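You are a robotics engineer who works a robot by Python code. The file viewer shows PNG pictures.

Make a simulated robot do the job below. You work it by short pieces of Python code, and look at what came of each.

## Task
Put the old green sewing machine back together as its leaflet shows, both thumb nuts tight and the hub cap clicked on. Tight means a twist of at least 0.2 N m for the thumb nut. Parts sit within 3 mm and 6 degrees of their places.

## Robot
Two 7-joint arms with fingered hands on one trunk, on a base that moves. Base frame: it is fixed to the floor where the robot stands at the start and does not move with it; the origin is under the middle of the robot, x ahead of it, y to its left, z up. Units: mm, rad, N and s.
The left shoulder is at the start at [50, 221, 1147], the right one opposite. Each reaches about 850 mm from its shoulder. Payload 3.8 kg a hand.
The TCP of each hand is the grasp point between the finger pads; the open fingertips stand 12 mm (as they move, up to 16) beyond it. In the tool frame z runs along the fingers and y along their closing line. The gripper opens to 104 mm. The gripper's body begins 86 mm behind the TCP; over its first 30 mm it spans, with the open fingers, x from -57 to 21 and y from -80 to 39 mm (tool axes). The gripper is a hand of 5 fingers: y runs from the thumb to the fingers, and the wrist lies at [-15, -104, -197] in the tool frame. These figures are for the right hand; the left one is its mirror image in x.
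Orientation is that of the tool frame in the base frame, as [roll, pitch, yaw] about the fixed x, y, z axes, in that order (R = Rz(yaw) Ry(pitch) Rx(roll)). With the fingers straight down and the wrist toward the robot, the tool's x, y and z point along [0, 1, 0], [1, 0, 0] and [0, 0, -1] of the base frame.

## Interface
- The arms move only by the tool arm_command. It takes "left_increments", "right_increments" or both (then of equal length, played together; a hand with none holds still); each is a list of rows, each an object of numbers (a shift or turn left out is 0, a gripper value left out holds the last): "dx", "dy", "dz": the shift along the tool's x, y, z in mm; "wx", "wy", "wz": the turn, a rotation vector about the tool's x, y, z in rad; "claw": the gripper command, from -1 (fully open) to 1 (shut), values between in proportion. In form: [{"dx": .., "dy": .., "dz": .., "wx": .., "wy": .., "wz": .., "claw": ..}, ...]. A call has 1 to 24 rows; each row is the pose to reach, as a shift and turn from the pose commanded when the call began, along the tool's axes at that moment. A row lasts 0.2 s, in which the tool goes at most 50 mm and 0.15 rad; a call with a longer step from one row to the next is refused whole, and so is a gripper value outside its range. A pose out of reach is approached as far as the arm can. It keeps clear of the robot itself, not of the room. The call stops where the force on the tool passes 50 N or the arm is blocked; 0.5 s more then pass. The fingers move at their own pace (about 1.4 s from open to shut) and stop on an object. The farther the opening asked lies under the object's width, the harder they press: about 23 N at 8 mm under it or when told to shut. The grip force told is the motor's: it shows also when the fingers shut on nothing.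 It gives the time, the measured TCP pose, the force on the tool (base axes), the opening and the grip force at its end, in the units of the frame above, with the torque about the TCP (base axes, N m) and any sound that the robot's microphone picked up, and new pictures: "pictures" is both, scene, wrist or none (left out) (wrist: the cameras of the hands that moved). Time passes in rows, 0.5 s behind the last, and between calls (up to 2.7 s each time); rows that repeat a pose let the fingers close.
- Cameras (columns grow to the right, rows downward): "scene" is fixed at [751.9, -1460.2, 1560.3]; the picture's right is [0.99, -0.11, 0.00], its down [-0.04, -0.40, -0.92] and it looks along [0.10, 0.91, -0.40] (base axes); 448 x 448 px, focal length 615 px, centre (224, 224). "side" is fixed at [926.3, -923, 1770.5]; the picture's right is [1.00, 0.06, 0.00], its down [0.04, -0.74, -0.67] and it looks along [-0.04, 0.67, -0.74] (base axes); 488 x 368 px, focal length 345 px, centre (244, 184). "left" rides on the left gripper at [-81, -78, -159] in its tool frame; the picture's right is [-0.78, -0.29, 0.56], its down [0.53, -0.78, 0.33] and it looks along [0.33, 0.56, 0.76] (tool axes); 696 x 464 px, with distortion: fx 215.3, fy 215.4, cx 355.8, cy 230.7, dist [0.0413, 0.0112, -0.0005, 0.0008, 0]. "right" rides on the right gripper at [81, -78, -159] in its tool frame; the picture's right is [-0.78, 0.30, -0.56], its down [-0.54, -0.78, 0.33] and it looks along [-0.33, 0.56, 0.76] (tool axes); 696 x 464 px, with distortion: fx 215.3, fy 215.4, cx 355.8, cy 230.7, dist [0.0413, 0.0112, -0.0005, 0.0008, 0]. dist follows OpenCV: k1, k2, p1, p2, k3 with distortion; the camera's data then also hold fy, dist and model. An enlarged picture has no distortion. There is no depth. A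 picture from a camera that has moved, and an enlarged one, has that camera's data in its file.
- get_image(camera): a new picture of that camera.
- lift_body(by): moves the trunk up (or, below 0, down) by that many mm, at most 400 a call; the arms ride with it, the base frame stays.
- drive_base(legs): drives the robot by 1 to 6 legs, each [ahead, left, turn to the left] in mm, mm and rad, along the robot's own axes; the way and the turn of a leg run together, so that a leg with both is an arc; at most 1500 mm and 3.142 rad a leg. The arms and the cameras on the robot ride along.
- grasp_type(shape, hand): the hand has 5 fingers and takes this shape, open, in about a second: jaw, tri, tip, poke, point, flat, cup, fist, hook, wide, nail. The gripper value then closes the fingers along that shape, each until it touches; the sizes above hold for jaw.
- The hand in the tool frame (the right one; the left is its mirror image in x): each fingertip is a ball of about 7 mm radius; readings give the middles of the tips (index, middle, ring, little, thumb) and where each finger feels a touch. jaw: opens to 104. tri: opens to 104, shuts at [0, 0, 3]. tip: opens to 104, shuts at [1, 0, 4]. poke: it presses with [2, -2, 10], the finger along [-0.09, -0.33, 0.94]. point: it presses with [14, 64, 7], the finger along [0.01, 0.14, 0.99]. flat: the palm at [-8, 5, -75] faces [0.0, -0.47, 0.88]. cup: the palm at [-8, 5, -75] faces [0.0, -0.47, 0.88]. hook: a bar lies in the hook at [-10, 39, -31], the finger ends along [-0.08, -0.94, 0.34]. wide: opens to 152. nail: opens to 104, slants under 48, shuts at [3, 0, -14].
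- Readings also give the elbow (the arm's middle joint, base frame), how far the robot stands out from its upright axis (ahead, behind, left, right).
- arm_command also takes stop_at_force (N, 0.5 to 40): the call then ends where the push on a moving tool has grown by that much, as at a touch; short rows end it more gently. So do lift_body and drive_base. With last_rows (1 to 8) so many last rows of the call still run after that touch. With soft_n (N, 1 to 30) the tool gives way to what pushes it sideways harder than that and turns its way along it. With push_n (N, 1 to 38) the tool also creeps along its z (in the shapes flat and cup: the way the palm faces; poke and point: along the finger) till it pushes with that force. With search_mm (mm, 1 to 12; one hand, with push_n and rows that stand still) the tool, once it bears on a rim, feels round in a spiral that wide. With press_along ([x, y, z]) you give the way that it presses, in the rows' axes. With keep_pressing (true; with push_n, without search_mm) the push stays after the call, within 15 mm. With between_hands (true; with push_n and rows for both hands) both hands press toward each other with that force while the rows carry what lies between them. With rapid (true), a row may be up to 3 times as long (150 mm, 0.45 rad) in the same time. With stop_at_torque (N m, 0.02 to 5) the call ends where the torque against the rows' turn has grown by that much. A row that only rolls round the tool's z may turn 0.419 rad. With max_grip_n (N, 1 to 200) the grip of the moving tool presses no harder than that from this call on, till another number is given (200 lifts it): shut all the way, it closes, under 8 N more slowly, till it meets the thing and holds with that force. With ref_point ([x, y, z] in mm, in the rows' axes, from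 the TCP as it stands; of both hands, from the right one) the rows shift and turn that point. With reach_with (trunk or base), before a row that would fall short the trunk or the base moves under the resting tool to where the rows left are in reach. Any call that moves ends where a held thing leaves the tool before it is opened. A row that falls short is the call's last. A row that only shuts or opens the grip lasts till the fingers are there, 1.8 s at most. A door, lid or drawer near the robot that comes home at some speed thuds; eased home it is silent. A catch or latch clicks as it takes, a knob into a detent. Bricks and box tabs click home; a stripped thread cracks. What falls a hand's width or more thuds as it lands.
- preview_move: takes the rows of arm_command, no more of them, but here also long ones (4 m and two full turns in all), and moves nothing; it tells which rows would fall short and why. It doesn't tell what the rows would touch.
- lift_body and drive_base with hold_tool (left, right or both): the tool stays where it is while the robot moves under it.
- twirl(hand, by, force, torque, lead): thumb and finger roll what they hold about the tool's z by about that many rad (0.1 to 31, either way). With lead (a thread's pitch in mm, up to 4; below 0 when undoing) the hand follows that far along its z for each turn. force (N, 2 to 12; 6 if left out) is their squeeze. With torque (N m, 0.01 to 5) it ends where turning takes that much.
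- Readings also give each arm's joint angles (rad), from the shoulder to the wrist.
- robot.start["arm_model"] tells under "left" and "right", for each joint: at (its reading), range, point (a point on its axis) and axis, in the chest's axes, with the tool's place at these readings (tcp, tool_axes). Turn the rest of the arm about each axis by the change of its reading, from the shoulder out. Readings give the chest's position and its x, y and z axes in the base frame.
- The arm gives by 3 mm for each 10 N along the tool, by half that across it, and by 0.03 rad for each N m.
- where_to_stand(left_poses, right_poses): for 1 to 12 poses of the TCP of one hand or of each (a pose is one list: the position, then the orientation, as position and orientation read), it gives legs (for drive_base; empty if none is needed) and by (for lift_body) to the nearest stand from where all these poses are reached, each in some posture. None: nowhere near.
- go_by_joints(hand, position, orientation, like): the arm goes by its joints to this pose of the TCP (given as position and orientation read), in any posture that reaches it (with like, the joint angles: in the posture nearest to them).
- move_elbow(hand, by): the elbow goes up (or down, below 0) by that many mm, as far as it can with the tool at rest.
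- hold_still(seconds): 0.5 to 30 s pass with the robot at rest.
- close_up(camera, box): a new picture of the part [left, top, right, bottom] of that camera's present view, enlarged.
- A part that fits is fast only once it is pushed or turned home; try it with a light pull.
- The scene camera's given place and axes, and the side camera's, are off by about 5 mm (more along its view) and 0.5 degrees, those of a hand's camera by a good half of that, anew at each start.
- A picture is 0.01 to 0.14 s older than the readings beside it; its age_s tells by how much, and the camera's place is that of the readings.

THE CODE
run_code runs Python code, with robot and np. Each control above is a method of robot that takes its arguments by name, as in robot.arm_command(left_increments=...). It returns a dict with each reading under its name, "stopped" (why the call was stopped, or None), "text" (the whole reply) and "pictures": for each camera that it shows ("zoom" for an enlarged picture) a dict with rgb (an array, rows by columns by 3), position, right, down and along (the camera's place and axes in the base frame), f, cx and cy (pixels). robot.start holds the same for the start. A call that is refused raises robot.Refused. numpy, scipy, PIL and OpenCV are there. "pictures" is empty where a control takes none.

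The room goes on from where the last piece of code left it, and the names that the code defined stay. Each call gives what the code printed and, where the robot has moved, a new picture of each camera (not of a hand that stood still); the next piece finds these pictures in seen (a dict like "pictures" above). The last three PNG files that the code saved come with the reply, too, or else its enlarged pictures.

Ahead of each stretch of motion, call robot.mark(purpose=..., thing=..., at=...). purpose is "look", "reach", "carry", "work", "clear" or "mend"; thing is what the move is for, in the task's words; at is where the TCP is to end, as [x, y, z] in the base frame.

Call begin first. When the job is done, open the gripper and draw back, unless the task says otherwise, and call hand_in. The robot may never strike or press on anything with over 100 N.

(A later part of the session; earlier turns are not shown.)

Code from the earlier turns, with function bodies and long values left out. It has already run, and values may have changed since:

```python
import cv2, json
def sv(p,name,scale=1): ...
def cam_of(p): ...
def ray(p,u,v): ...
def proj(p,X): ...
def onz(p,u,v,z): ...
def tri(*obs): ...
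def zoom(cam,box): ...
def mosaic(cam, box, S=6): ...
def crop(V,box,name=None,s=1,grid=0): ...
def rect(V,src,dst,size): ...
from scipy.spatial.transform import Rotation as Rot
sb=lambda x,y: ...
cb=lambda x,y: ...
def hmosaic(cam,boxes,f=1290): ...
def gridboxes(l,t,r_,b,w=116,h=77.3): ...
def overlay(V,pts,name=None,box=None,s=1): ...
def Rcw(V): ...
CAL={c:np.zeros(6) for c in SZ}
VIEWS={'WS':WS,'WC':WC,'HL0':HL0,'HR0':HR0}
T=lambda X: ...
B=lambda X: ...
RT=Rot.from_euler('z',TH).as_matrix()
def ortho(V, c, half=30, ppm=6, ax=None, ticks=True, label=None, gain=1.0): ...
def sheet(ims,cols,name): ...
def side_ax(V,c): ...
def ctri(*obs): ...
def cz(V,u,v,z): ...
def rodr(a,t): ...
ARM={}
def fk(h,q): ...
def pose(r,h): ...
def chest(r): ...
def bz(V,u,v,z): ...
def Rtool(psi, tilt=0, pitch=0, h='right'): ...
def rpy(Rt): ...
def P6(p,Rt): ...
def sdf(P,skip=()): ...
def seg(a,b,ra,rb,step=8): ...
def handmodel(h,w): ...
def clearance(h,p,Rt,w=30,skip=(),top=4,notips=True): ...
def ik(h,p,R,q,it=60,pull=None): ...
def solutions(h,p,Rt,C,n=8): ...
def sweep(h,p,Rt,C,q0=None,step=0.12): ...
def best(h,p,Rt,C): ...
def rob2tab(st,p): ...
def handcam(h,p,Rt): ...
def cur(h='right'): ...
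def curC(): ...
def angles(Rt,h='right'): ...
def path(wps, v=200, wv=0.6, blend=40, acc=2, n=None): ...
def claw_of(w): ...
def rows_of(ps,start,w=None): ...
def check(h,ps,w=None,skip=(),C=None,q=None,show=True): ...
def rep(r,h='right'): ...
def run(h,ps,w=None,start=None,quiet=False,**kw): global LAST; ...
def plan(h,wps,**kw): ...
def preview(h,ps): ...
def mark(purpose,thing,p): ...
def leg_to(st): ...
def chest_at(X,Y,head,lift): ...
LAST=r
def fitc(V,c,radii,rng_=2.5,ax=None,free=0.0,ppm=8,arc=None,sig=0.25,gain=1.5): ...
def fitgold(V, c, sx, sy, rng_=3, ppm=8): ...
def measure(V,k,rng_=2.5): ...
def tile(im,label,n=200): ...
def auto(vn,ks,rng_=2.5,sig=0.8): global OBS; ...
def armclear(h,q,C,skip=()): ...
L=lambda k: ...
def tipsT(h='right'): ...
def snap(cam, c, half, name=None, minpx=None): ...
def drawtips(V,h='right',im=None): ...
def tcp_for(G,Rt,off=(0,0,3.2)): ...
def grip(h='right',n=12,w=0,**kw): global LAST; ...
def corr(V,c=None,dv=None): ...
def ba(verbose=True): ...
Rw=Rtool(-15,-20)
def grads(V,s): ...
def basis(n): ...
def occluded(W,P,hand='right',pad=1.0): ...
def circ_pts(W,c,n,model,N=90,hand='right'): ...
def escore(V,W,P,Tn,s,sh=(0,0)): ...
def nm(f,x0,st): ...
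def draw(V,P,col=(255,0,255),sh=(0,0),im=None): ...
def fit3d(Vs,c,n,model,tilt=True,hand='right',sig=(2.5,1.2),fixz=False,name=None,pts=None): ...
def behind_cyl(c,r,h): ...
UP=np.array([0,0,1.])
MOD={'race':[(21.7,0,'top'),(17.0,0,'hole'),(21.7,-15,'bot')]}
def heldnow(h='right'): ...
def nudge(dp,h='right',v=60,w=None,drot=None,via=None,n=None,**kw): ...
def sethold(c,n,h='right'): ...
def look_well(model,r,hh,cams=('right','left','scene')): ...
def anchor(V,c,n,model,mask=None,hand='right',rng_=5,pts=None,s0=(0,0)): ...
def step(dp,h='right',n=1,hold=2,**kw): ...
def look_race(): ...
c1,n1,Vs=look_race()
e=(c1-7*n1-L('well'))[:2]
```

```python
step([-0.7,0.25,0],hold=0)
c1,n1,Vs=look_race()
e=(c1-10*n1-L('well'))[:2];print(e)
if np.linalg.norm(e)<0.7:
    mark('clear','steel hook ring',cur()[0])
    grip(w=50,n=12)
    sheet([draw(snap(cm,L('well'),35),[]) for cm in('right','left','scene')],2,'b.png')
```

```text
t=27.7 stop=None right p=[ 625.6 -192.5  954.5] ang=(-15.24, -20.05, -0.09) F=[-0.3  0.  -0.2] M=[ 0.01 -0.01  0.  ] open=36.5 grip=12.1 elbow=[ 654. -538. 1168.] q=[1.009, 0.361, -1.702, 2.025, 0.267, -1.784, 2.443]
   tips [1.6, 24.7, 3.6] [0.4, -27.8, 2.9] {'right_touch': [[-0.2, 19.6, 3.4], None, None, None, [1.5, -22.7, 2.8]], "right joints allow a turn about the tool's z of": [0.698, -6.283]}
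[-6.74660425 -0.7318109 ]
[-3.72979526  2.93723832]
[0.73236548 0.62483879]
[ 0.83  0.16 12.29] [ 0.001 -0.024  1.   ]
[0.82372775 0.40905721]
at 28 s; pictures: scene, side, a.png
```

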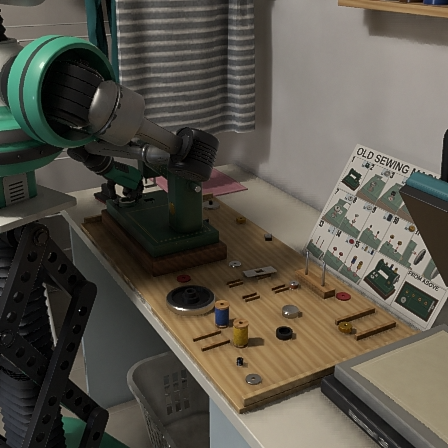

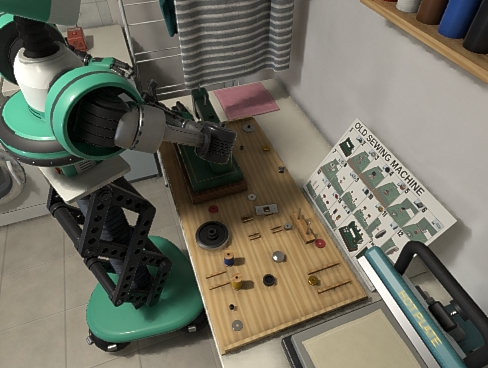

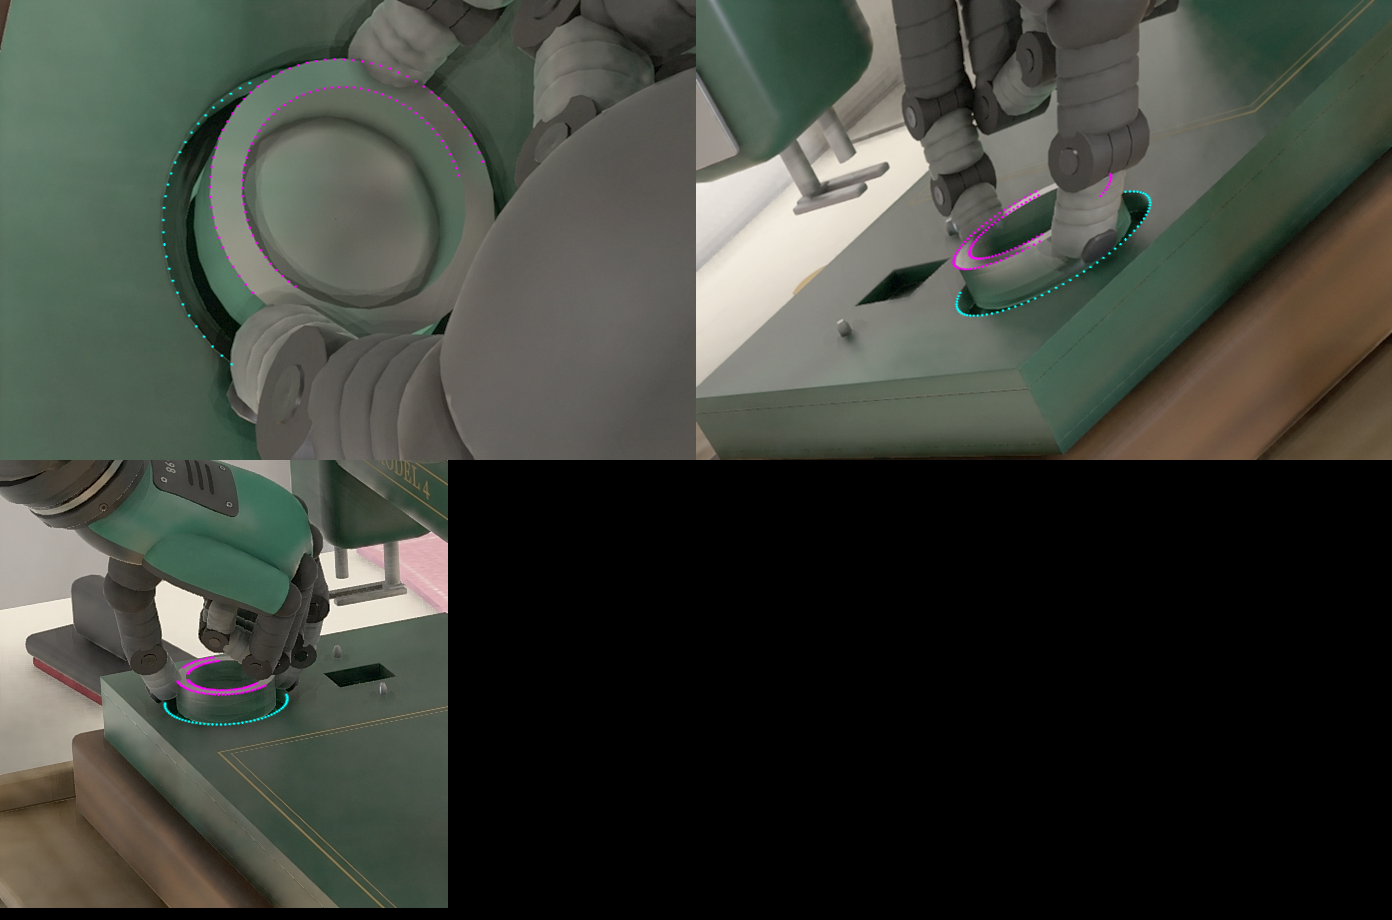

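```python
def jac(h='right',q=None):
    cp,cR=curC();p,R,P,A=fk(h,LAST[h+'_joint angles'] if q is None else q);return np.r_[cR@np.cross(A,p-P).T,cR@A.T]
J=jac();print(J[:3].round(0))
Q=np.array([[1.012,0.36,-1.705,2.023,0.269,-1.784,2.449],[1.011,0.361,-1.703,2.021,0.269,-1.778,2.445],[1.007,0.361,-1.703,2.023,0.265,-1.78,2.447],[1.007,0.361,-1.703,2.023,0.265,-1.78,2.447],[1.007,0.361,-1.703,2.025,0.265,-1.784,2.445],[1.009,0.365,-1.702,2.025,0.267,-1.78,2.443],[1.009,0.361,-1.702,2.025,0.267,-1.784,2.443]])
ring=np.array([(-0.1,0.18,12.04),(1.04,0.18,11.43),(-0.51,-0.06,11.22),(-.5,-.11,11.19),(-0.89,-.3,11.51),(1.1,-.49,11.7),(0.83,.16,12.29)])
cmd=np.array([(0,0,0),(0,0,-.6),(-1,-.3,-1),(.5,-.1,.6),(.2,0,1.1),(1,.15,.1),(-.7,.25,0)])
for i in range(1,7): print(i,'J dq',(J[:3]@(Q[i]-Q[0])).round(2),'seen',(ring[i]-ring[0]).round(2),'cum',cmd[:i+1].sum(0).round(2),'dq',((Q[i]-Q[i-1])*1e3).round(1),'want',(np.linalg.pinv(J)@np.r_[cmd[i],0,0,0]*1e3).round(1))
```

```text
[[ 341.  386.  192. -350. -152. -110.   20.]
 [ 145. -369.  208.   80. -100.  194.   26.]
 [ 345. -136.  319.  175. -131.  -19.   21.]]
1 J dq [ 0.39  0.8  -0.39] seen [ 1.14  0.   -0.61] cum [ 0.   0.  -0.6] dq [-1.  1.  2. -2.  0.  6. -4.] want [-0.7 -0.1 -0.9 -1.2 -0.9  1.2  0.5]
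2 J dq [-0.81  0.44 -0.82] seen [-0.41 -0.24 -0.82] cum [-1.  -0.3 -1.6] dq [-4.  0.  0.  2. -4. -2.  2.] want [-2.  -0.8 -2.5  0.  -2.5 -0.4  2.3]
3 J dq [-0.81  0.44 -0.82] seen [-0.4  -0.29 -0.85] cum [-0.5 -0.4 -1. ] dq [0. 0. 0. 0. 0. 0. 0.] want [ 1.1  1.2  1.2  1.   1.2  0.  -1.1]
4 J dq [-1.1  -0.22 -0.43] seen [-0.79 -0.48 -0.53] cum [-0.3 -0.4  0.1] dq [ 0.  0.  0.  2.  0. -4. -2.] want [ 1.4  0.5  1.8  2.   1.9 -1.7 -1.1]
5 J dq [ 0.53 -0.68 -0.35] seen [ 1.2  -0.67 -0.34] cum [ 0.7  -0.25  0.2 ] dq [ 2.  4.  1.  0.  2.  4. -2.] want [ 1.   1.1  1.  -1.3  1.   2.2 -1.6]
6 J dq [-0.57  0.02  0.27] seen [ 0.93 -0.02  0.25] cum [0.  0.  0.2] dq [ 0. -4.  0.  0.  0. -4.  0.] want [-0.6 -1.8 -0.4 -0.1 -0.4 -1.6  0.9]
at 28 s; pictures: none, as the robot has not moved
```

```python
step([-0.6,-0.15,-0.2],hold=0)
c1,n1,Vs=look_race()
e=(c1-10*n1-L('well'))[:2];print(e)
if np.linalg.norm(e)<0.85:
    mark('clear','steel hook ring',cur()[0])
    grip(w=50,n=12)
    sheet([draw(snap(cm,L('well'),35),[]) for cm in('right','left','scene')],2,'b.png')
```

```text
t=28.0 stop=None right p=[ 625.6 -192.5  954.3] ang=(-15.26, -20.05, -0.19) F=[ 0.  -0.2 -0.6] M=[-0.01  0.01  0.01] open=36.5 grip=12.4 elbow=[ 654. -538. 1168.] q=[1.009, 0.361, -1.702, 2.023, 0.267, -1.784, 2.443]
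   tips [1.6, 24.7, 3.6] [0.4, -27.8, 2.9] {'right_touch': [[0.0, 21.2, 4.0], None, None, None, [0.7, -22.7, 2.7]], "right joints allow a turn about the tool's z of": [0.698, -6.283]}
[-6.79220996 -1.62420005]
[-3.38315603  3.44120401]
[0.82905004 0.60934604]
[ 0.77  0.13 12.14] [ 0.003 -0.019  1.   ]
[0.74217214 0.31771616]
t=29.5 stop=None right p=[ 623.98 -193.97  953.9 ] ang=(-15.26, -20.05, -0.19) F=[0.1 0.5 0.7] M=[ 0.01  0.01 -0.01] open=49.8 grip=0.0 elbow=[ 655. -536. 1166.] q=[1.007, 0.361, -1.702, 2.023, 0.265, -1.784, 2.443]
   tips [-0.5, 32.0, 4.3] [-0.3, -32.4, 2.9] {'right_mean force': [0.0, -0.16, -0.13], "right joints allow a turn about the tool's z of": [0.698, -6.283]}
at 30 s; pictures: scene, right, side, a.png, b.png
```

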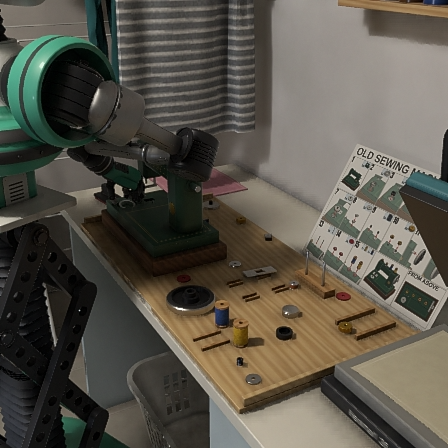

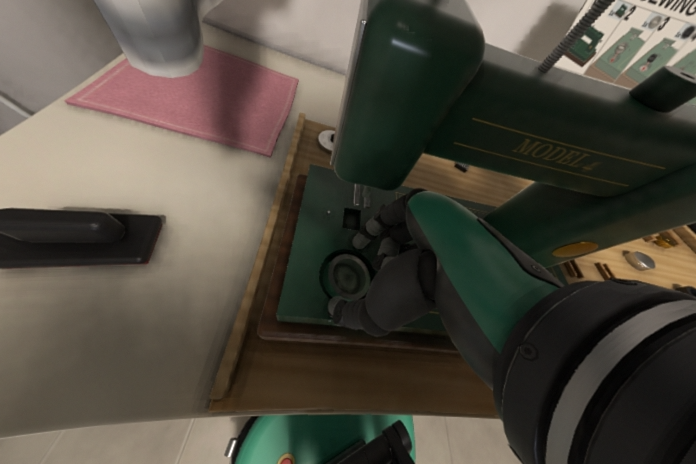

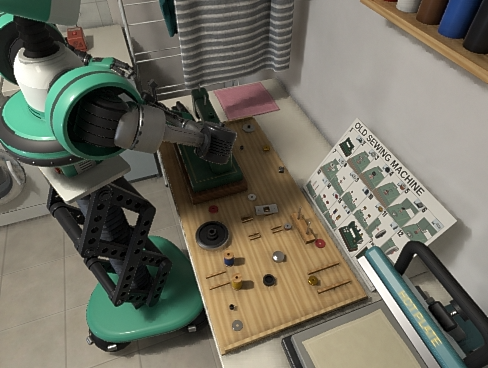

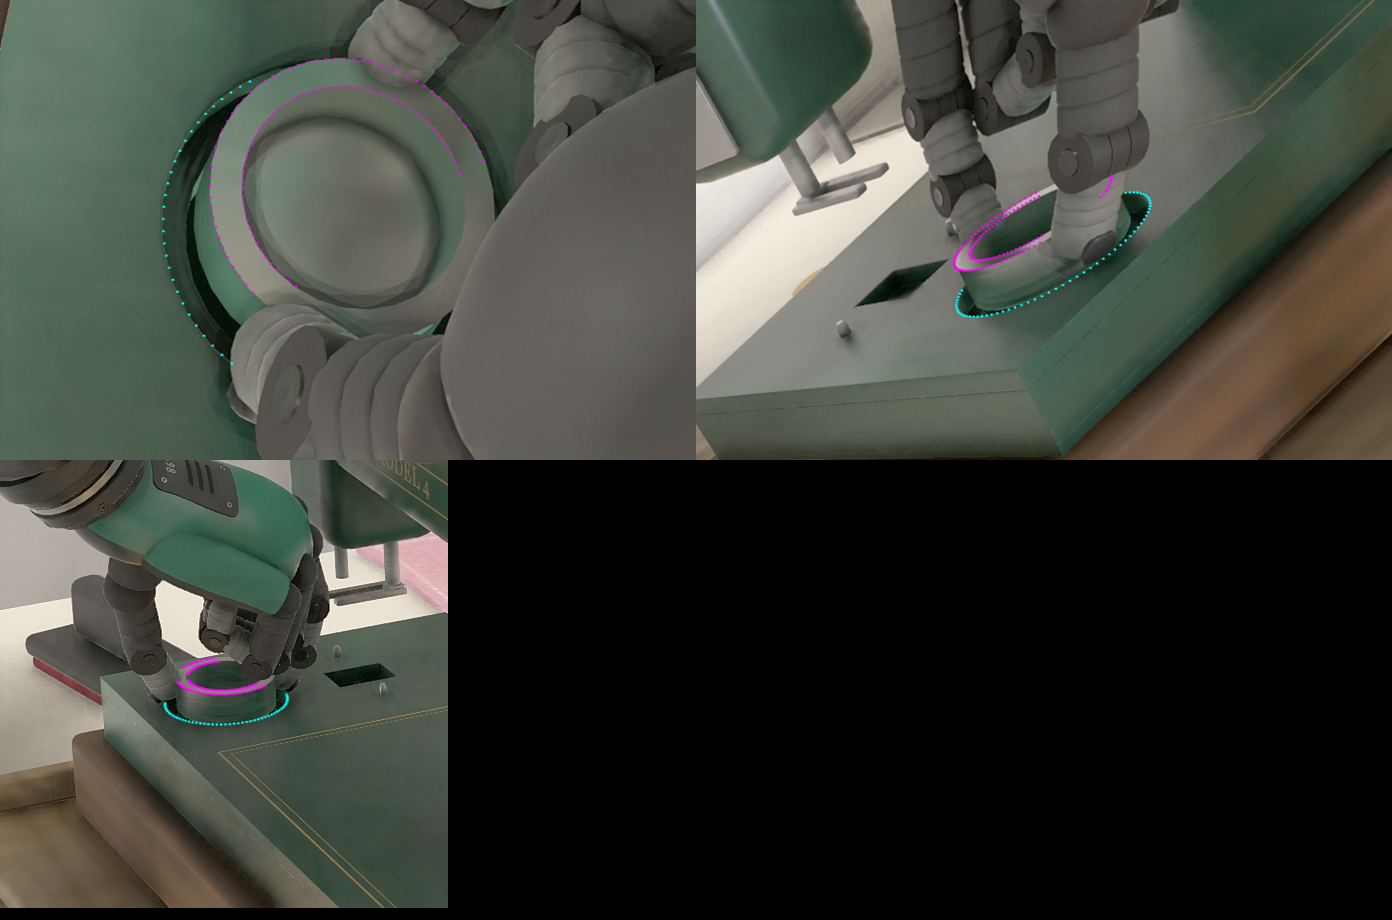

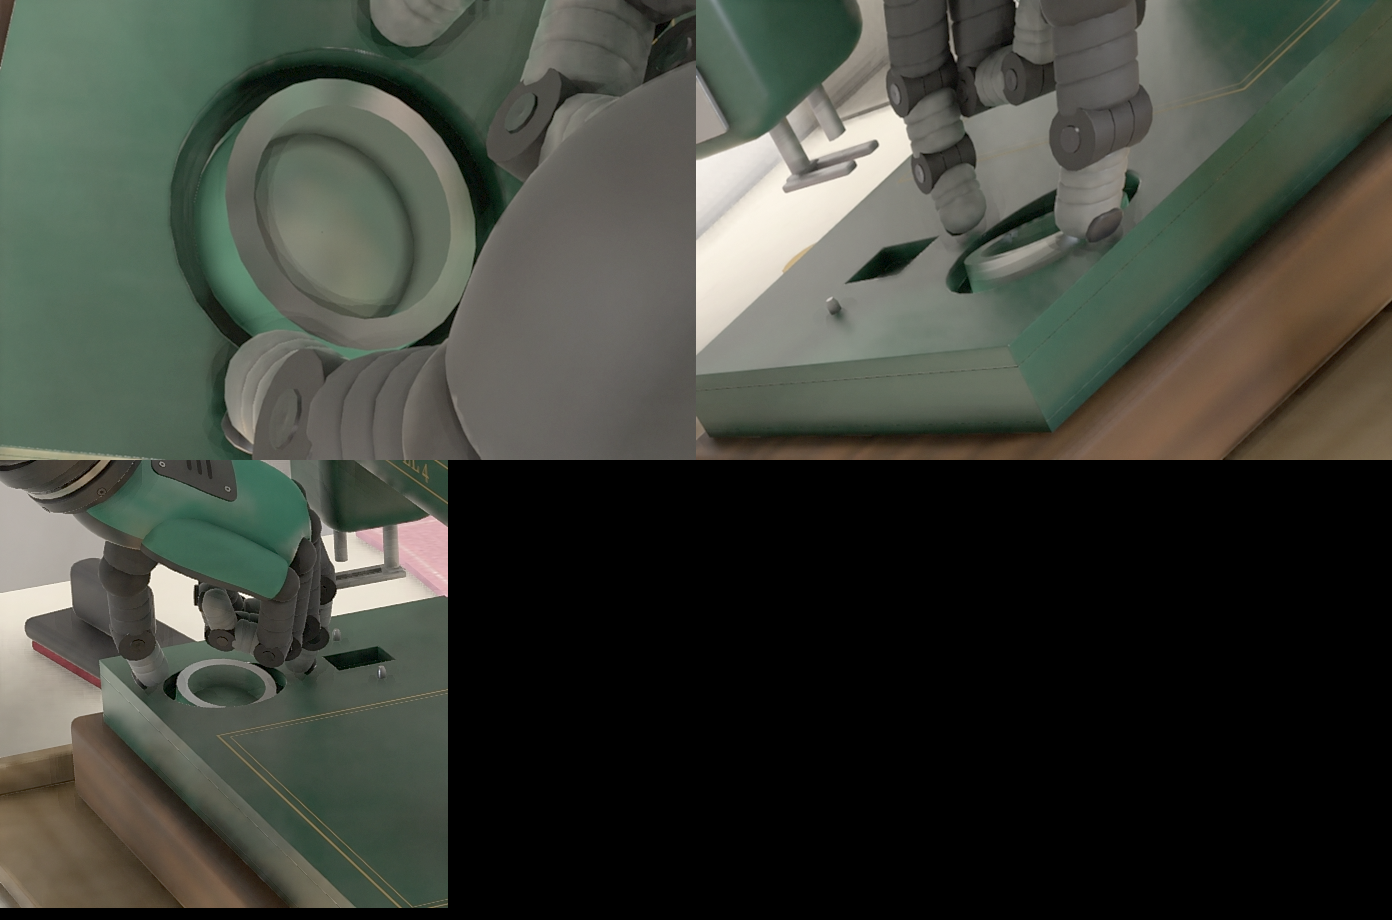

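```python
Vs=[snap(cm,L('well'),35) for cm in('right','left','scene')]
for V,s0 in zip(Vs,[(-3,0),(-3,3),(0,0)]): print(anchor(V,L('well'),UP,[(26.8,0,'hole')],None,rng_=5,s0=s0))
bestf=None
for z0,n0 in[(2,(0.1,-0.2,1)),(0,(0.15,-0.25,1)),(3,(0.1,-0.15,1))]:
    c1,n1,ims=fit3d(Vs,L('well')+[1,-2,z0],np.array(n0)/np.linalg.norm(n0),MOD['race'][:2],sig=(5,2.5,1.2),name='a.png');print((c1-L('well')).round(2),n1.round(3),np.degrees(np.arccos(n1[2])))
```

```text
[-11.27831019   1.46554515]
[-3.47718728  3.16692926]
[0.02888652 0.6352103 ]
[ 0.61 -1.65  0.35] [ 0.041 -0.216  0.976] 12.680173337196083
[ 0.61 -1.68  0.32] [ 0.044 -0.214  0.976] 12.591880399986428
[ 1.51 -3.13  1.12] [-0.13  -0.061  0.99 ] 8.252571816637948
at 30 s; pictures: a.png
```

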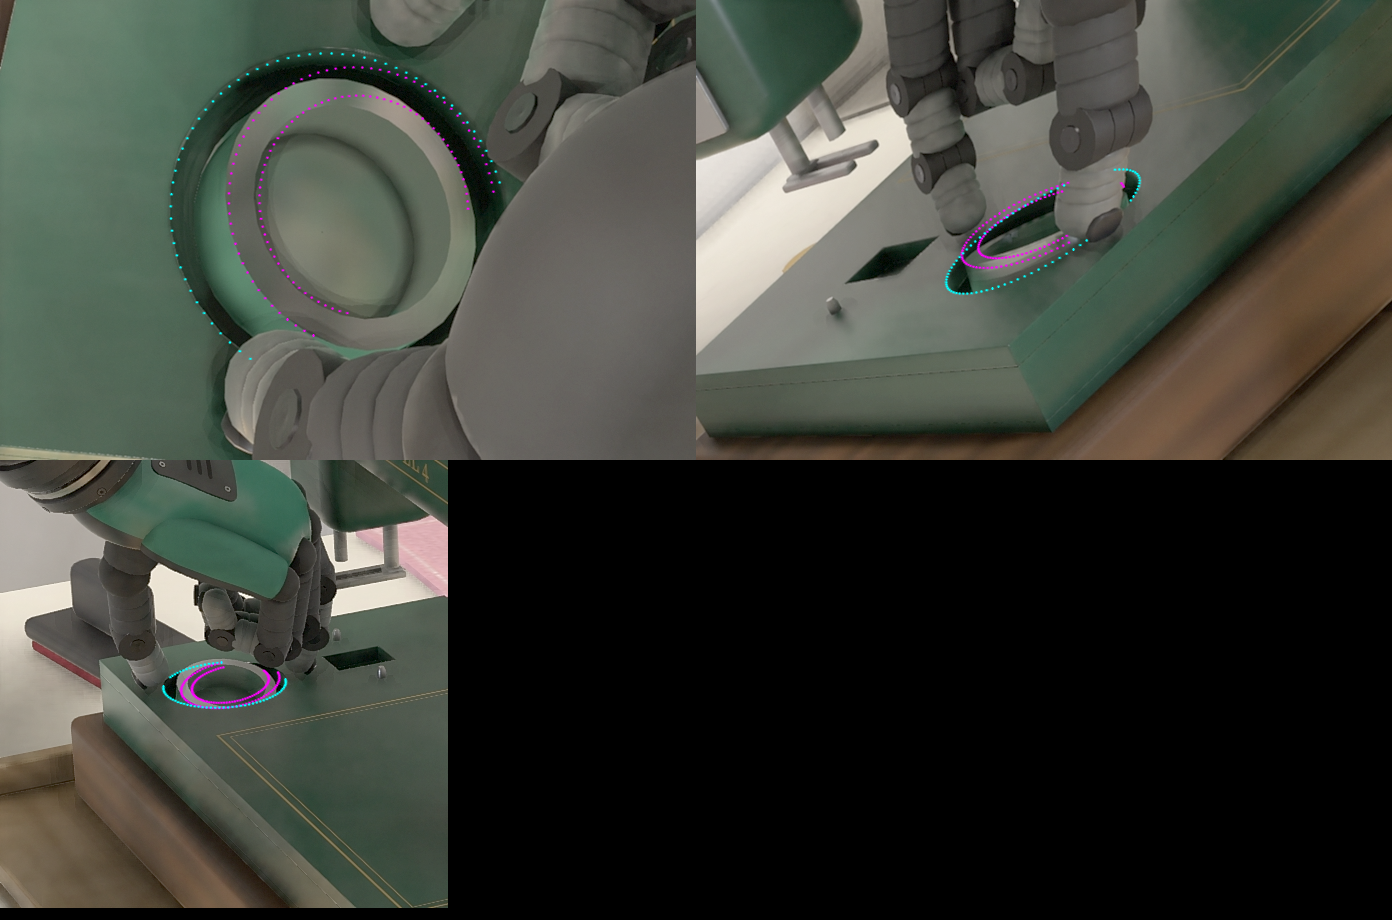

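```python
p,R=cur();G=L('well')+[-2,16.5,0]
mark('mend','steel hook ring wedged in the well',G+[0,0,10])
top=tcp_for(G+[0,0,19],R)
ps=[(p+[0,1,7],R),(p+[0,5,11],R),(p*0.3+top*0.7+[0,0,3],R),(top,R)];rows=rows_of(ps,(p,R))
for r_ in rows[1:]: r_['claw']=claw_of(2)
print(clearance('right',top-[0,0,12],R,2))
LAST=robot.arm_command(right_increments=rows);rep(LAST)
nudge([0,0,-13],v=12,stop_at_force=7)
sheet([draw(snap(cm,L('well'),35),[]) for cm in('right','left','scene')],2,'b.png')
```

```text
[('index/head', 10.1), ('index/bed', 11.9), ('middle/head', 12.6), ('thumb/bed', 14.5)]
t=30.8 stop=None right p=[ 621.67 -173.45  964.9 ] ang=(-15.24, -20.05, -0.09) F=[0.6 0.4 0.8] M=[ 0.01 -0.04 -0.01] open=19.2 grip=0.1 elbow=[ 652. -520. 1168.] q=[1.011, 0.304, -1.67, 1.984, 0.283, -1.808, 2.424]
   tips [1.3, 15.5, 4.5] [0.6, -21.3, 3.2] {"right joints allow a turn about the tool's z of": [0.698, -6.283]}
t=32.9 stop=None right p=[ 622.27 -176.33  951.8 ] ang=(-15.26, -20.05, -0.19) F=[0.5 0.4 0. ] M=[-0.04 -0.01  0.04] open=0.2 grip=12.3 elbow=[ 650. -522. 1162.] q=[0.993, 0.305, -1.686, 1.963, 0.26, -1.782, 2.431]
   tips [1.9, 3.0, 4.2] [-1.8, -10.0, 4.0] {"right joints allow a turn about the tool's z of": [0.698, -6.283]}
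at 33 s; pictures: scene, right, side, b.png
```

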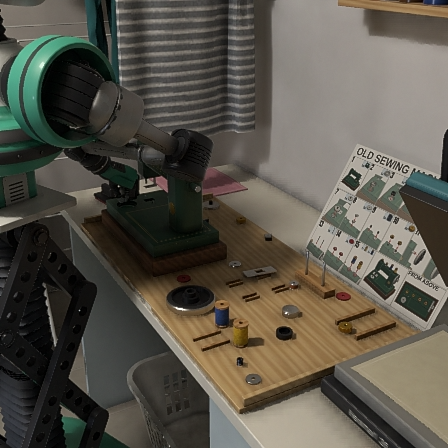

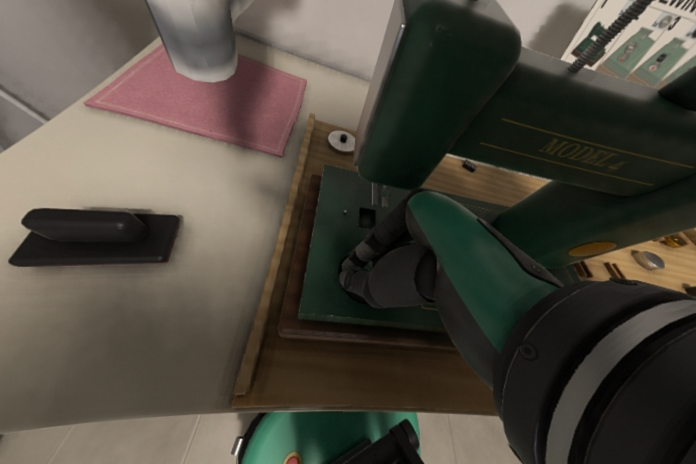

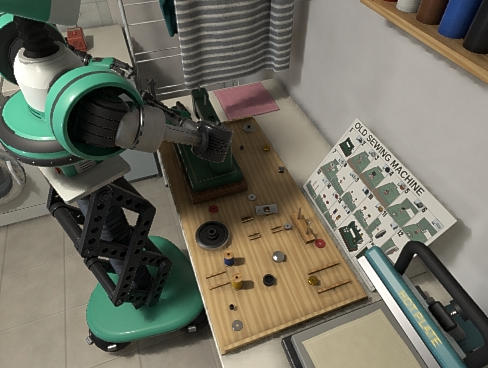

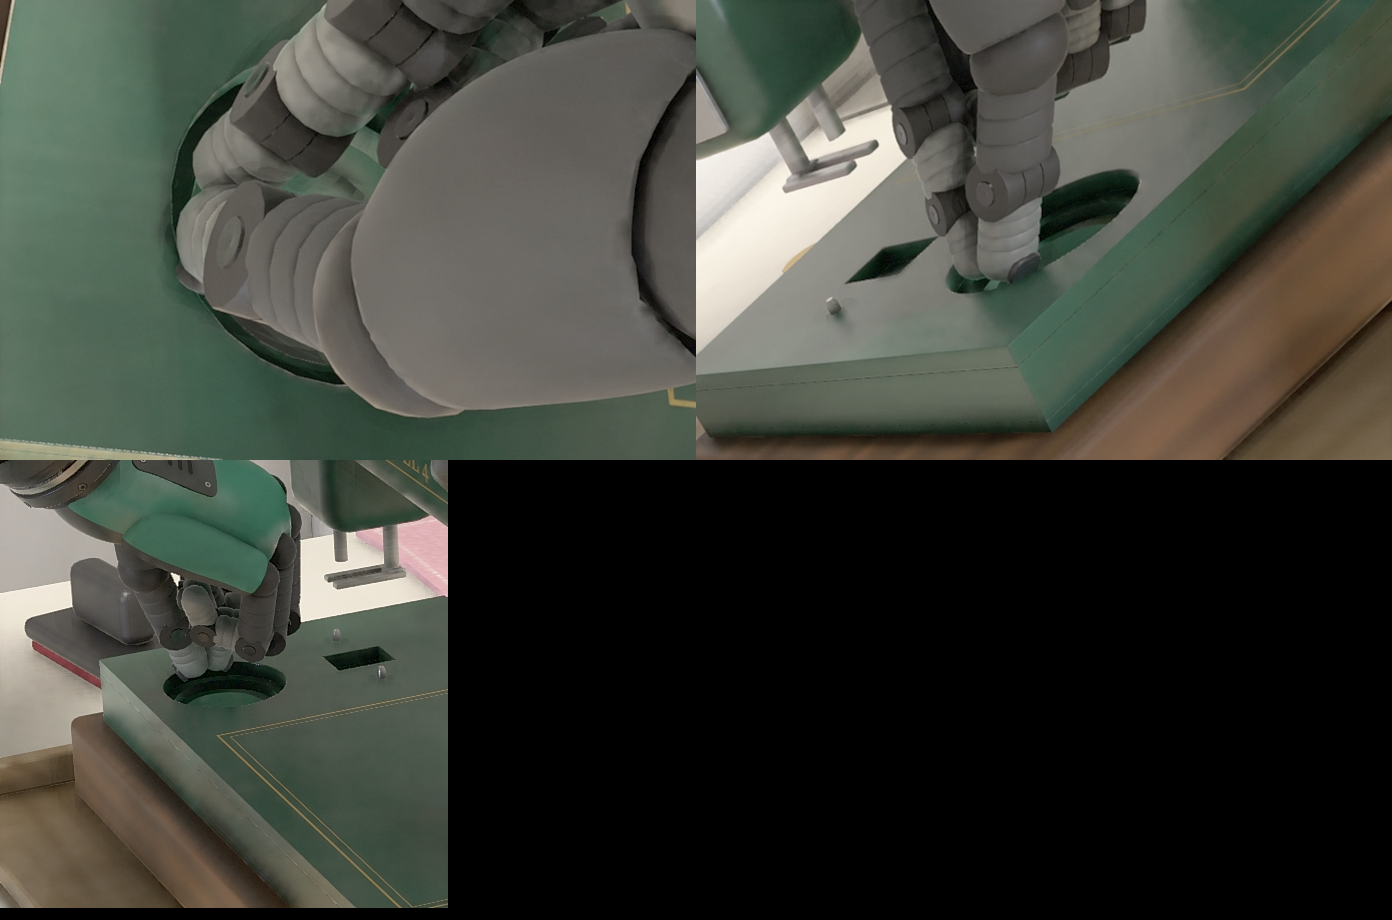

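```python
def checkv(h,ps,w=None,skip=(),C=None,q=None):
    C=curC() if C is None else C;q=np.array(LAST[h+'_joint angles']) if q is None else q;w=LAST[h+'_opening'] if w is None else w;lim=ARM[h]['lim']
    for p,R in ps:
        q,ok=ik(h,C[1].T@(p-C[0]),C[1].T@R,q);m=np.minimum(q-lim[:,0],lim[:,1]-q)
        print(p.round(),'' if ok else 'FAIL',clearance(h,p,R,w,skip,1)[0],armclear(h,q,C,skip),'j',m.argmin()+1,m.min().round(2),(C[0]+C[1]@fk(h,q)[2][3]).round())
    return q
pc=L('case')
psA=plan('right',[([606,-185,1000],Rw),([580,-300,1000],Rtool(0,-20,-15)),([585,-470,990],Rtool(10,-20,-28)),([680,-700,990],Rtool(10,-20,-10)),(pc+[0,0,60],Rtool(10,-20))],v=220,blend=80);checkv('right',psA,20);print()
psB=plan('right',[([600,-185,1040],Rw),([620,-215,1190],Rtool(5,-20)),([780,-420,1170],Rtool(20,-20)),([760,-720,1030],Rtool(15,-20)),(pc+[0,0,60],Rtool(10,-20))],v=220,blend=80);checkv('right',psB,20)
```

```text
[ 618. -179.  965.]  ('index/head', 13.2) (39, 'pillar') j 6 0.19 [ 649. -522. 1165.]
[ 609. -185.  989.]  ('middle/head', 18.9) (47, 'pillar') j 6 0.13 [ 652. -523. 1171.]
[ 601. -209. 1000.]  ('index/head', 29.5) (59, 'pillar') j 6 0.16 [ 659. -554. 1178.]
[ 594. -240. 1000.]  ('middle/arm', 29.6) (83, 'pillar') j 4 0.17 [ 662. -601. 1189.]
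[ 588. -272. 1000.]  ('middle/arm', 28.0) (105, 'pillar') j 4 0.06 [ 656. -651. 1205.]
[ 584. -306.  999.] FAIL ('palm/pillar', 21.8) (117, 'pillar') j 4 0.0 [ 642. -699. 1224.]
[ 582. -344.  997.] FAIL ('middle/pillar', 11.2) (107, 'pillar') j 4 0.0 [ 620. -742. 1246.]
[ 583. -385.  995.] FAIL ('middle/pillar', 5.9) (94, 'pillar') j 4 0.0 [ 586. -784. 1275.]
[ 585. -427.  993.] FAIL ('index/pillar', 8.2) (107, 'pillar') j 4 0.0 [ 545. -815. 1305.]
[ 592. -468.  991.] FAIL ('index/pillar', 26.4) (137, 'pillar') j 4 0.0 [ 503. -834. 1332.]
[ 602. -508.  990.] FAIL ('index/shaft', 40.9) (167, 'shaft') j 4 0.0 [ 462. -844. 1355.]
[ 617. -547.  990.]  ('index/shaft', 72.6) (198, 'shaft') j 4 0.02 [ 429. -846. 1376.]
[ 633. -586.  990.]  ('tips/wheel', 80.6) (227, 'shaft') j 4 0.09 [ 408. -844. 1389.]
[ 649. -625.  990.]  ('tips/wheelhub', 83.6) (236, 'blue') j 4 0.18 [ 391. -843. 1395.]
[ 664. -664.  989.]  ('tips/blue', 79.5) (212, 'presslid') j 4 0.28 [ 376. -843. 1389.]
[ 677. -702.  984.]  ('tips/blue', 64.9) (177, 'presslid') j 2 0.33 [ 362. -844. 1372.]
[ 687. -741.  974.]  ('tips/blue', 60.7) (147, 'presslid') j 2 0.31 [ 350. -845. 1350.]
[ 695. -780.  959.]  ('tips/yellow', 56.7) (123, 'presslid') j 2 0.29 [ 343. -845. 1323.]
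[ 700. -805.  949.]  ('tips/yellow', 54.5) (110, 'presslid') j 2 0.29 [ 341. -844. 1305.]
[ 702. -818.  944.]  ('tips/yellow', 55.3) (106, 'presslid') j 2 0.29 [ 341. -843. 1295.]

[ 619. -178.  966.]  ('index/head', 12.2) (39, 'pillar') j 6 0.19 [ 649. -521. 1166.]
[ 612. -180.  993.]  ('middle/head', 15.9) (47, 'pillar') j 6 0.12 [ 653. -519. 1172.]
[ 605. -185. 1034.]  ('middle/head', 23.2) (57, 'pillar') j 6 0.03 [ 659. -516. 1184.]
[ 605. -192. 1076.]  ('middle/head', 23.0) (74, 'pillar') j 6 0.0 [ 669. -524. 1202.]
[ 610. -200. 1117.]  ('index/head', 33.3) (99, 'pillar') j 6 0.02 [ 679. -539. 1222.]
[ 619. -213. 1152.]  ('tips/head', 48.7) (126, 'pillar') j 6 0.06 [ 686. -561. 1239.]
[ 633. -232. 1174.]  ('tips/stud2', 55.3) (157, 'shaft') j 4 0.08 [ 686. -595. 1251.]
[ 653. -258. 1184.]  ('tips/stud2', 44.2) (192, 'pillar') j 4 0.04 [ 678. -642. 1259.]
[ 679. -290. 1183.]  ('tips/stud2', 43.0) (214, 'pillar') j 4 0.01 [ 656. -697. 1266.]
[ 705. -324. 1179.]  ('tips/boss1', 60.8) (189, 'presslid') j 4 0.02 [ 626. -746. 1279.]
[ 731. -357. 1176.]  ('tips/boss2', 62.0) (175, 'presslid') j 4 0.06 [ 592. -782. 1297.]
[ 753. -391. 1171.]  ('tips/boss2', 60.0) (178, 'presslid') j 4 0.11 [ 561. -806. 1317.]
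[ 768. -427. 1162.]  ('tips/pillar', 63.1) (191, 'presslid') j 4 0.15 [ 530. -823. 1338.]
[ 775. -464. 1149.]  ('tips/pillar', 67.8) (210, 'presslid') j 4 0.17 [ 501. -833. 1359.]
[ 775. -502. 1132.]  ('tips/pillar', 83.7) (231, 'presslid') j 4 0.19 [ 472. -838. 1380.]
[ 772. -541. 1114.]  ('tips/shaft', 98.3) (234, 'presslid') j 4 0.21 [ 448. -840. 1394.]
[ 769. -579. 1096.]  ('tips/shaft', 123.7) (227, 'presslid') j 4 0.26 [ 430. -840. 1400.]
[ 767. -618. 1078.]  ('tips/pinA', 151.5) (210, 'presslid') j 4 0.32 [ 415. -842. 1397.]
[ 764. -656. 1060.]  ('tips/pinA', 131.2) (184, 'presslid') j 4 0.4 [ 403. -845. 1386.]
[ 759. -693. 1041.]  ('tips/pinA', 121.6) (153, 'presslid') j 2 0.42 [ 392. -847. 1373.]
[ 750. -728. 1019.]  ('wrist/presslid', 101.5) (126, 'presslid') j 2 0.4 [ 382. -848. 1360.]
[ 736. -759.  995.]  ('wrist/presslid', 84.3) (109, 'presslid') j 2 0.38 [ 371. -849. 1346.]
[ 719. -789.  970.]  ('wrist/presslid', 78.1) (103, 'presslid') j 2 0.35 [ 361. -848. 1330.]
[ 708. -808.  953.]  ('tips/yellow', 63.3) (104, 'presslid') j 2 0.34 [ 355. -847. 1318.]
[ 702. -818.  944.]  ('tips/yellow', 55.3) (106, 'presslid') j 2 0.33 [ 352. -846. 1312.]
at 33 s; pictures: none, as the robot has not moved
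```

```python
mark('clear','steel hook ring',[610,-180,1000])
run('right',plan('right',[([620,-178,968],Rw),([608,-178,1000],Rw)],v=120),w=60)
Vs=[snap(cm,L('well')-[0,0,5],35) for cm in('right','scene')]
for V,s0 in zip(Vs,[(-5,0),(0,0)]): print(anchor(V,L('well'),UP,[(26.8,0,'hole')],None,rng_=6,s0=s0))
c1,n1,ims=fit3d(Vs[:1],L('well')+[0,0,-9.5],UP,[(21.7,0,(26.8,9.5)),(17,0,(26.8,9.5))],sig=(2.5,1.2),name='a.png');print((c1-L('well')).round(2),n1.round(3))
sheet([ortho(Vs[0],L('well')-[0,0,9.5],32,10,gain=2),ortho(Vs[1],L('well')+[0,22.4,-9.5],32,10,ax=([1,0,0],[0,0,1]),gain=2)],2,'b.png')
```

```text
t=34.5 stop=None right p=[ 607.47 -178.51 1001.5 ] ang=(-14.81, -20.0, 0.3) F=[ 0.5 -0.3  0.1] M=[-0.   -0.01 -0.01] open=58.6 grip=0.0 elbow=[ 655. -514. 1173.] q=[1.038, 0.288, -1.63, 2.068, 0.321, -1.909, 2.412]
   tips [-0.3, 36.9, 3.8] [-0.5, -38.1, 2.9] {"right joints allow a turn about the tool's z of": [0.524, -6.283]}
[-12.36020104  -0.69570074]
[0.08013546 0.21412615]
[  3.71   0.96 -11.07] [-0.132 -0.082  0.988]
at 34 s; pictures: scene, right, side, a.png, b.png
```

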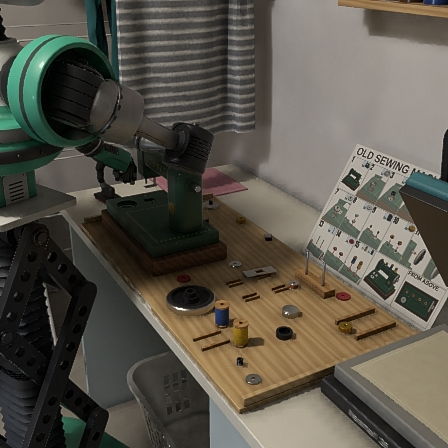

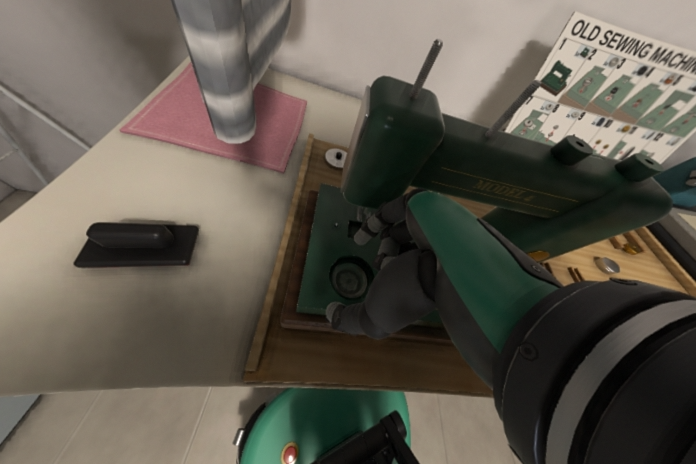

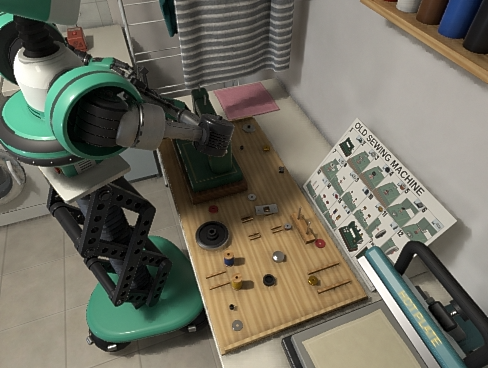

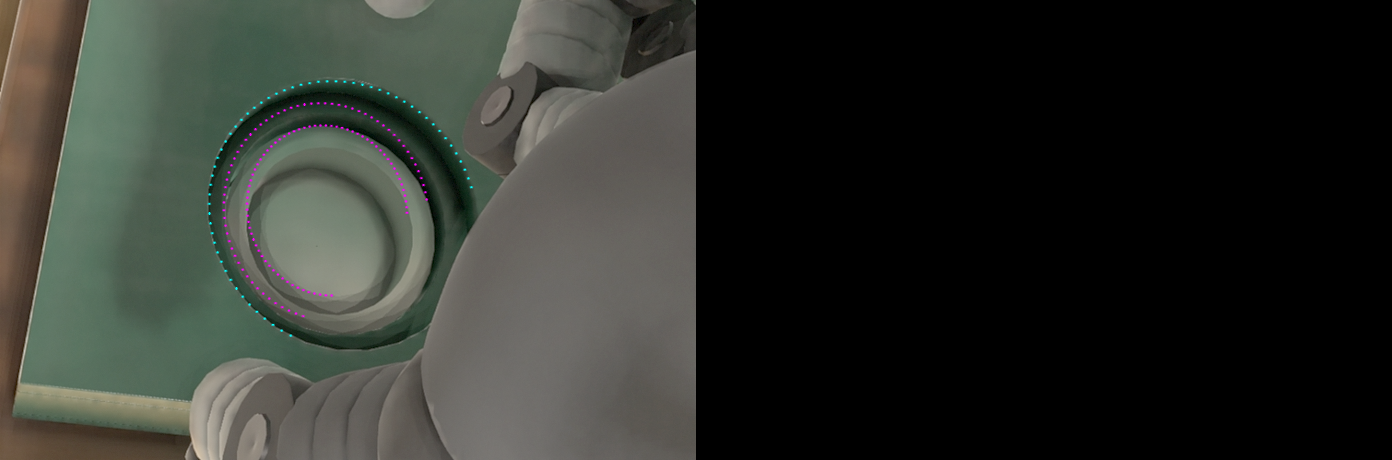

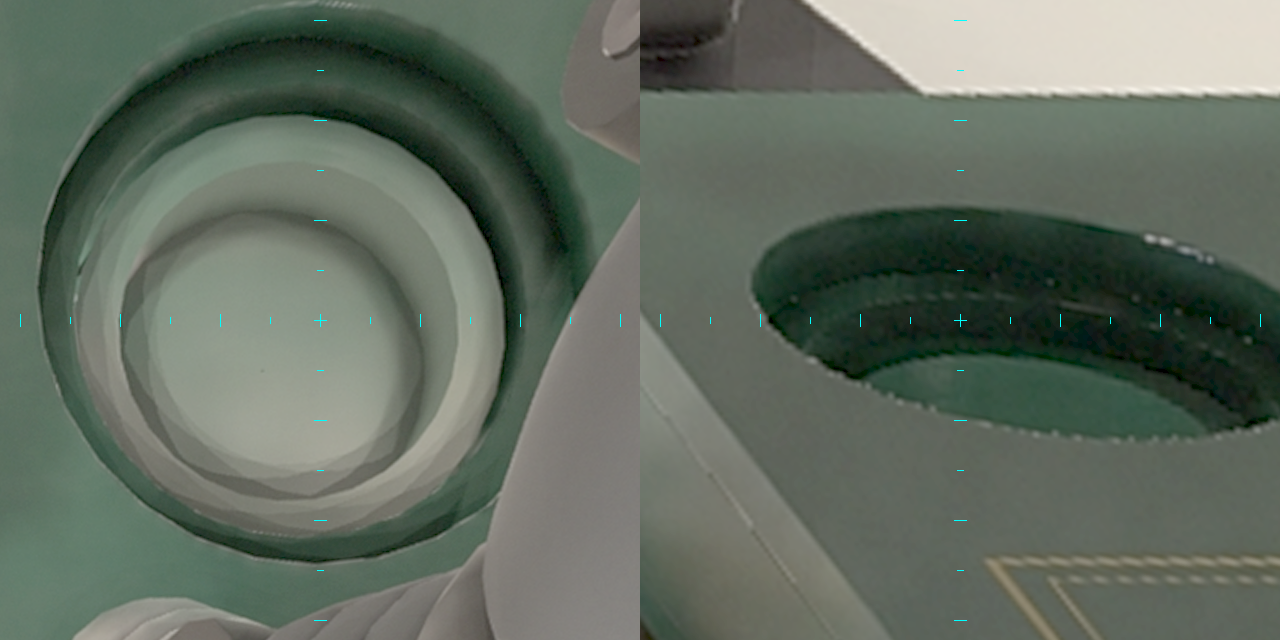

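```python
for z0 in(-12,-13):
    c1,n1,ims=fit3d(Vs[:1],L('well')+[0,0,z0],UP,[(21.7,0,(26.8,-z0)),(17,0,(26.8,-z0))],sig=(1.8,1.2),tilt=False,hand=None);print((c1-L('well')).round(2),n1.round(3))
c2,n2,_=fit3d(Vs[:1],c1,UP,[(21.7,0,(26.8,-z0)),(17,0,(26.8,-z0))],sig=(1.2,),tilt=True,hand=None);print((c2-L('well')).round(2),n2.round(3))
HR6=hmosaic('right',gridboxes(290,170,420,340),f=1290);VIEWS['HR6']=HR6
old=CAL['right'].copy();o=[]
for cal in(old,np.array([-0.15,0.58,1.36,-0.0021,0.0081,-0.0045])):
    CAL['right']=cal
    for c in tipsT():
        V=snap('right',c,10);u,v=proj(corr(V),B(c)).astype(int);im=drawtips(V,im=draw(V,[]));o.append(cv2.resize(im[max(v-90,0):v+90,max(u-90,0):u+90],None,fx=2,fy=2))
CAL['right']=old
sheet(o,4,'a.png');sheet(ims,1,'b.png')
```

```text
[ -0.7    0.48 -10.08] [0. 0. 1.]
[ -0.7    0.48 -10.08] [0. 0. 1.]
[ -0.45   0.34 -10.82] [-0.002  0.022  1.   ]
at 34 s; pictures: a.png, b.png
```

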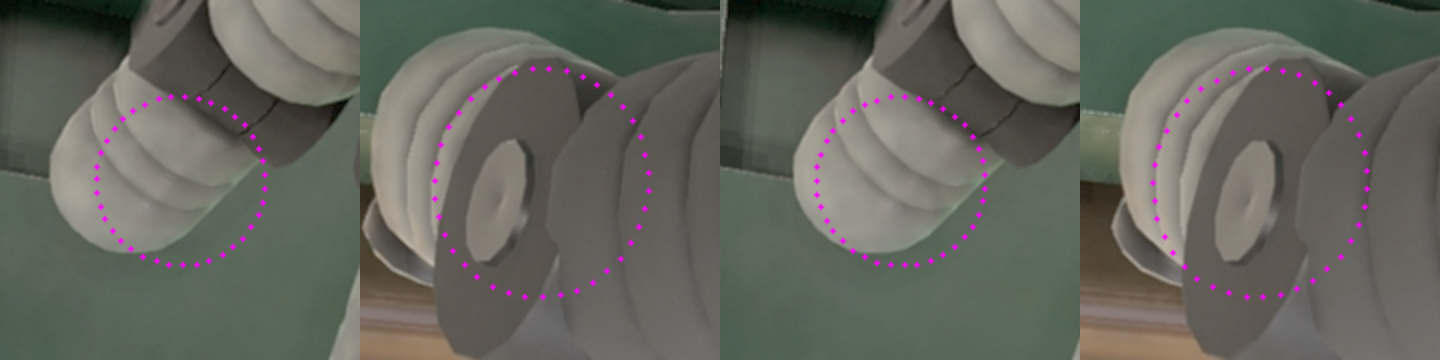

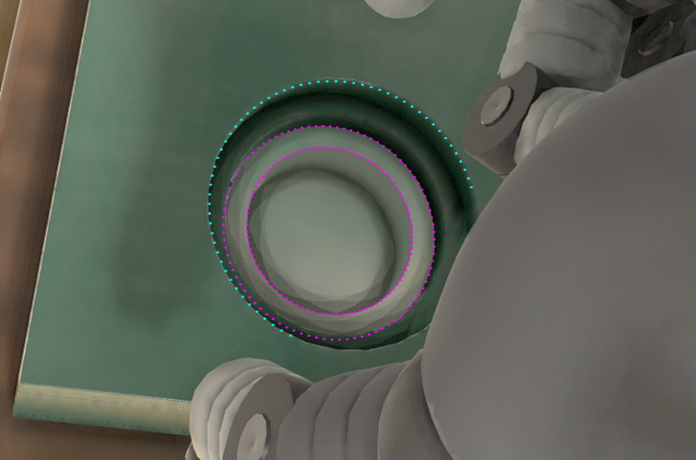

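```python
r=robot.get_image(camera='right');print(r['text']);print(r.keys())
V=r['pictures']['right'];p,R=cur();V0=handcam('right',p,R);print(V['position']-V0['position'],Rot.from_matrix(Rcw(V)@Rcw(V0).T).as_rotvec())
def tool_from_pic(V):
    h=V['cam'];V0=robot.start['pictures'][h];p0,R0=pose(robot.start,h);M=Rcw(V)@Rcw(V0).T
    return T(np.array(V['position'])+M@(p0-V0['position'])),RT.T@M@R0
print(tool_from_pic(HR6)[0],p)
```

```text
taken
dict_keys(['stopped', 'text', 'taken', 'pictures'])
[ 0.05011703  3.78358411 -1.33095348] [-0.00209043  0.00154599 -0.00022079]
[ 608.62010552 -175.30985037 1000.06117432] [ 607.47383834 -178.51418915 1001.5       ]
at 34 s; pictures: none, as the robot has not moved
```

```python
def sync(h='right'):
    global LAST
    prev=None
    for i in range(4):
        p,R=tool_from_pic(dict(robot.get_image(camera=h)['pictures'][h],cam=h))
        if prev is not None and np.linalg.norm(p-prev)<0.05: break
        prev=p
    LAST=dict(LAST);LAST[h+'_position']=B(p).tolist();LAST[h+'_orientation']=rpy(R);return i
_rep=rep
def rep(r,h='right'):
    sync(h);_rep(r,h)
print(sync(),sync('left'),cur()[0])
ims=auto('HR6',['well'],3.5,1.0)
SP,SR=0.6,0.0015
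ba();sheet(ims,1,'b.png');o=[]
for c in tipsT():
    V=snap('right',c,10);u,v=proj(corr(V),B(c)).astype(int);im=drawtips(V,im=draw(V,[]));o.append(cv2.resize(im[max(v-90,0):v+90,max(u-90,0):u+90],None,fx=2,fy=2))
for cm in('left','scene'):
  for c in tipsT():
    V=snap(cm,c,10);u,v=proj(corr(V),B(c)).astype(int);im=drawtips(V,im=draw(V,[]));o.append(cv2.resize(im[max(v-45,0):v+45,max(u-45,0):u+45],None,fx=4,fy=4))
sheet(o,4,'a.png');print(L('well'),L('case'))
```

```text
1 1 [ 608.62010552 -175.30985037 1000.06117432]
cost 24.7 187 []
scene [ 0.52  2.1  -0.22] [-0.0041 -0.0047 -0.0044]
side [ 3.12  0.71 -4.55] [ 0.0081 -0.0013 -0.0001]
left [-2.51  0.4  -5.61] [-0.0002  0.0026 -0.0007]
right [-0.51  0.13  1.54] [-0.0009  0.0082 -0.0044]
HL2 [ 0.27 -0.3  -0.33] [ 0.0006  0.0007 -0.0001]
HR3 [-0.11 -0.38  0.17] [0.0002 0.0002 0.    ]
HR4 [-0.7   0.8  -0.13] [0. 0. 0.]
HR6 [ 0.57  0.07 -0.01] [-0.      0.0002 -0.0001]
[ 624.7250627  -191.88926529  942.48533957] [ 703.67308803 -818.9788776   884.33483517]
at 34 s; pictures: b.png, a.png
```

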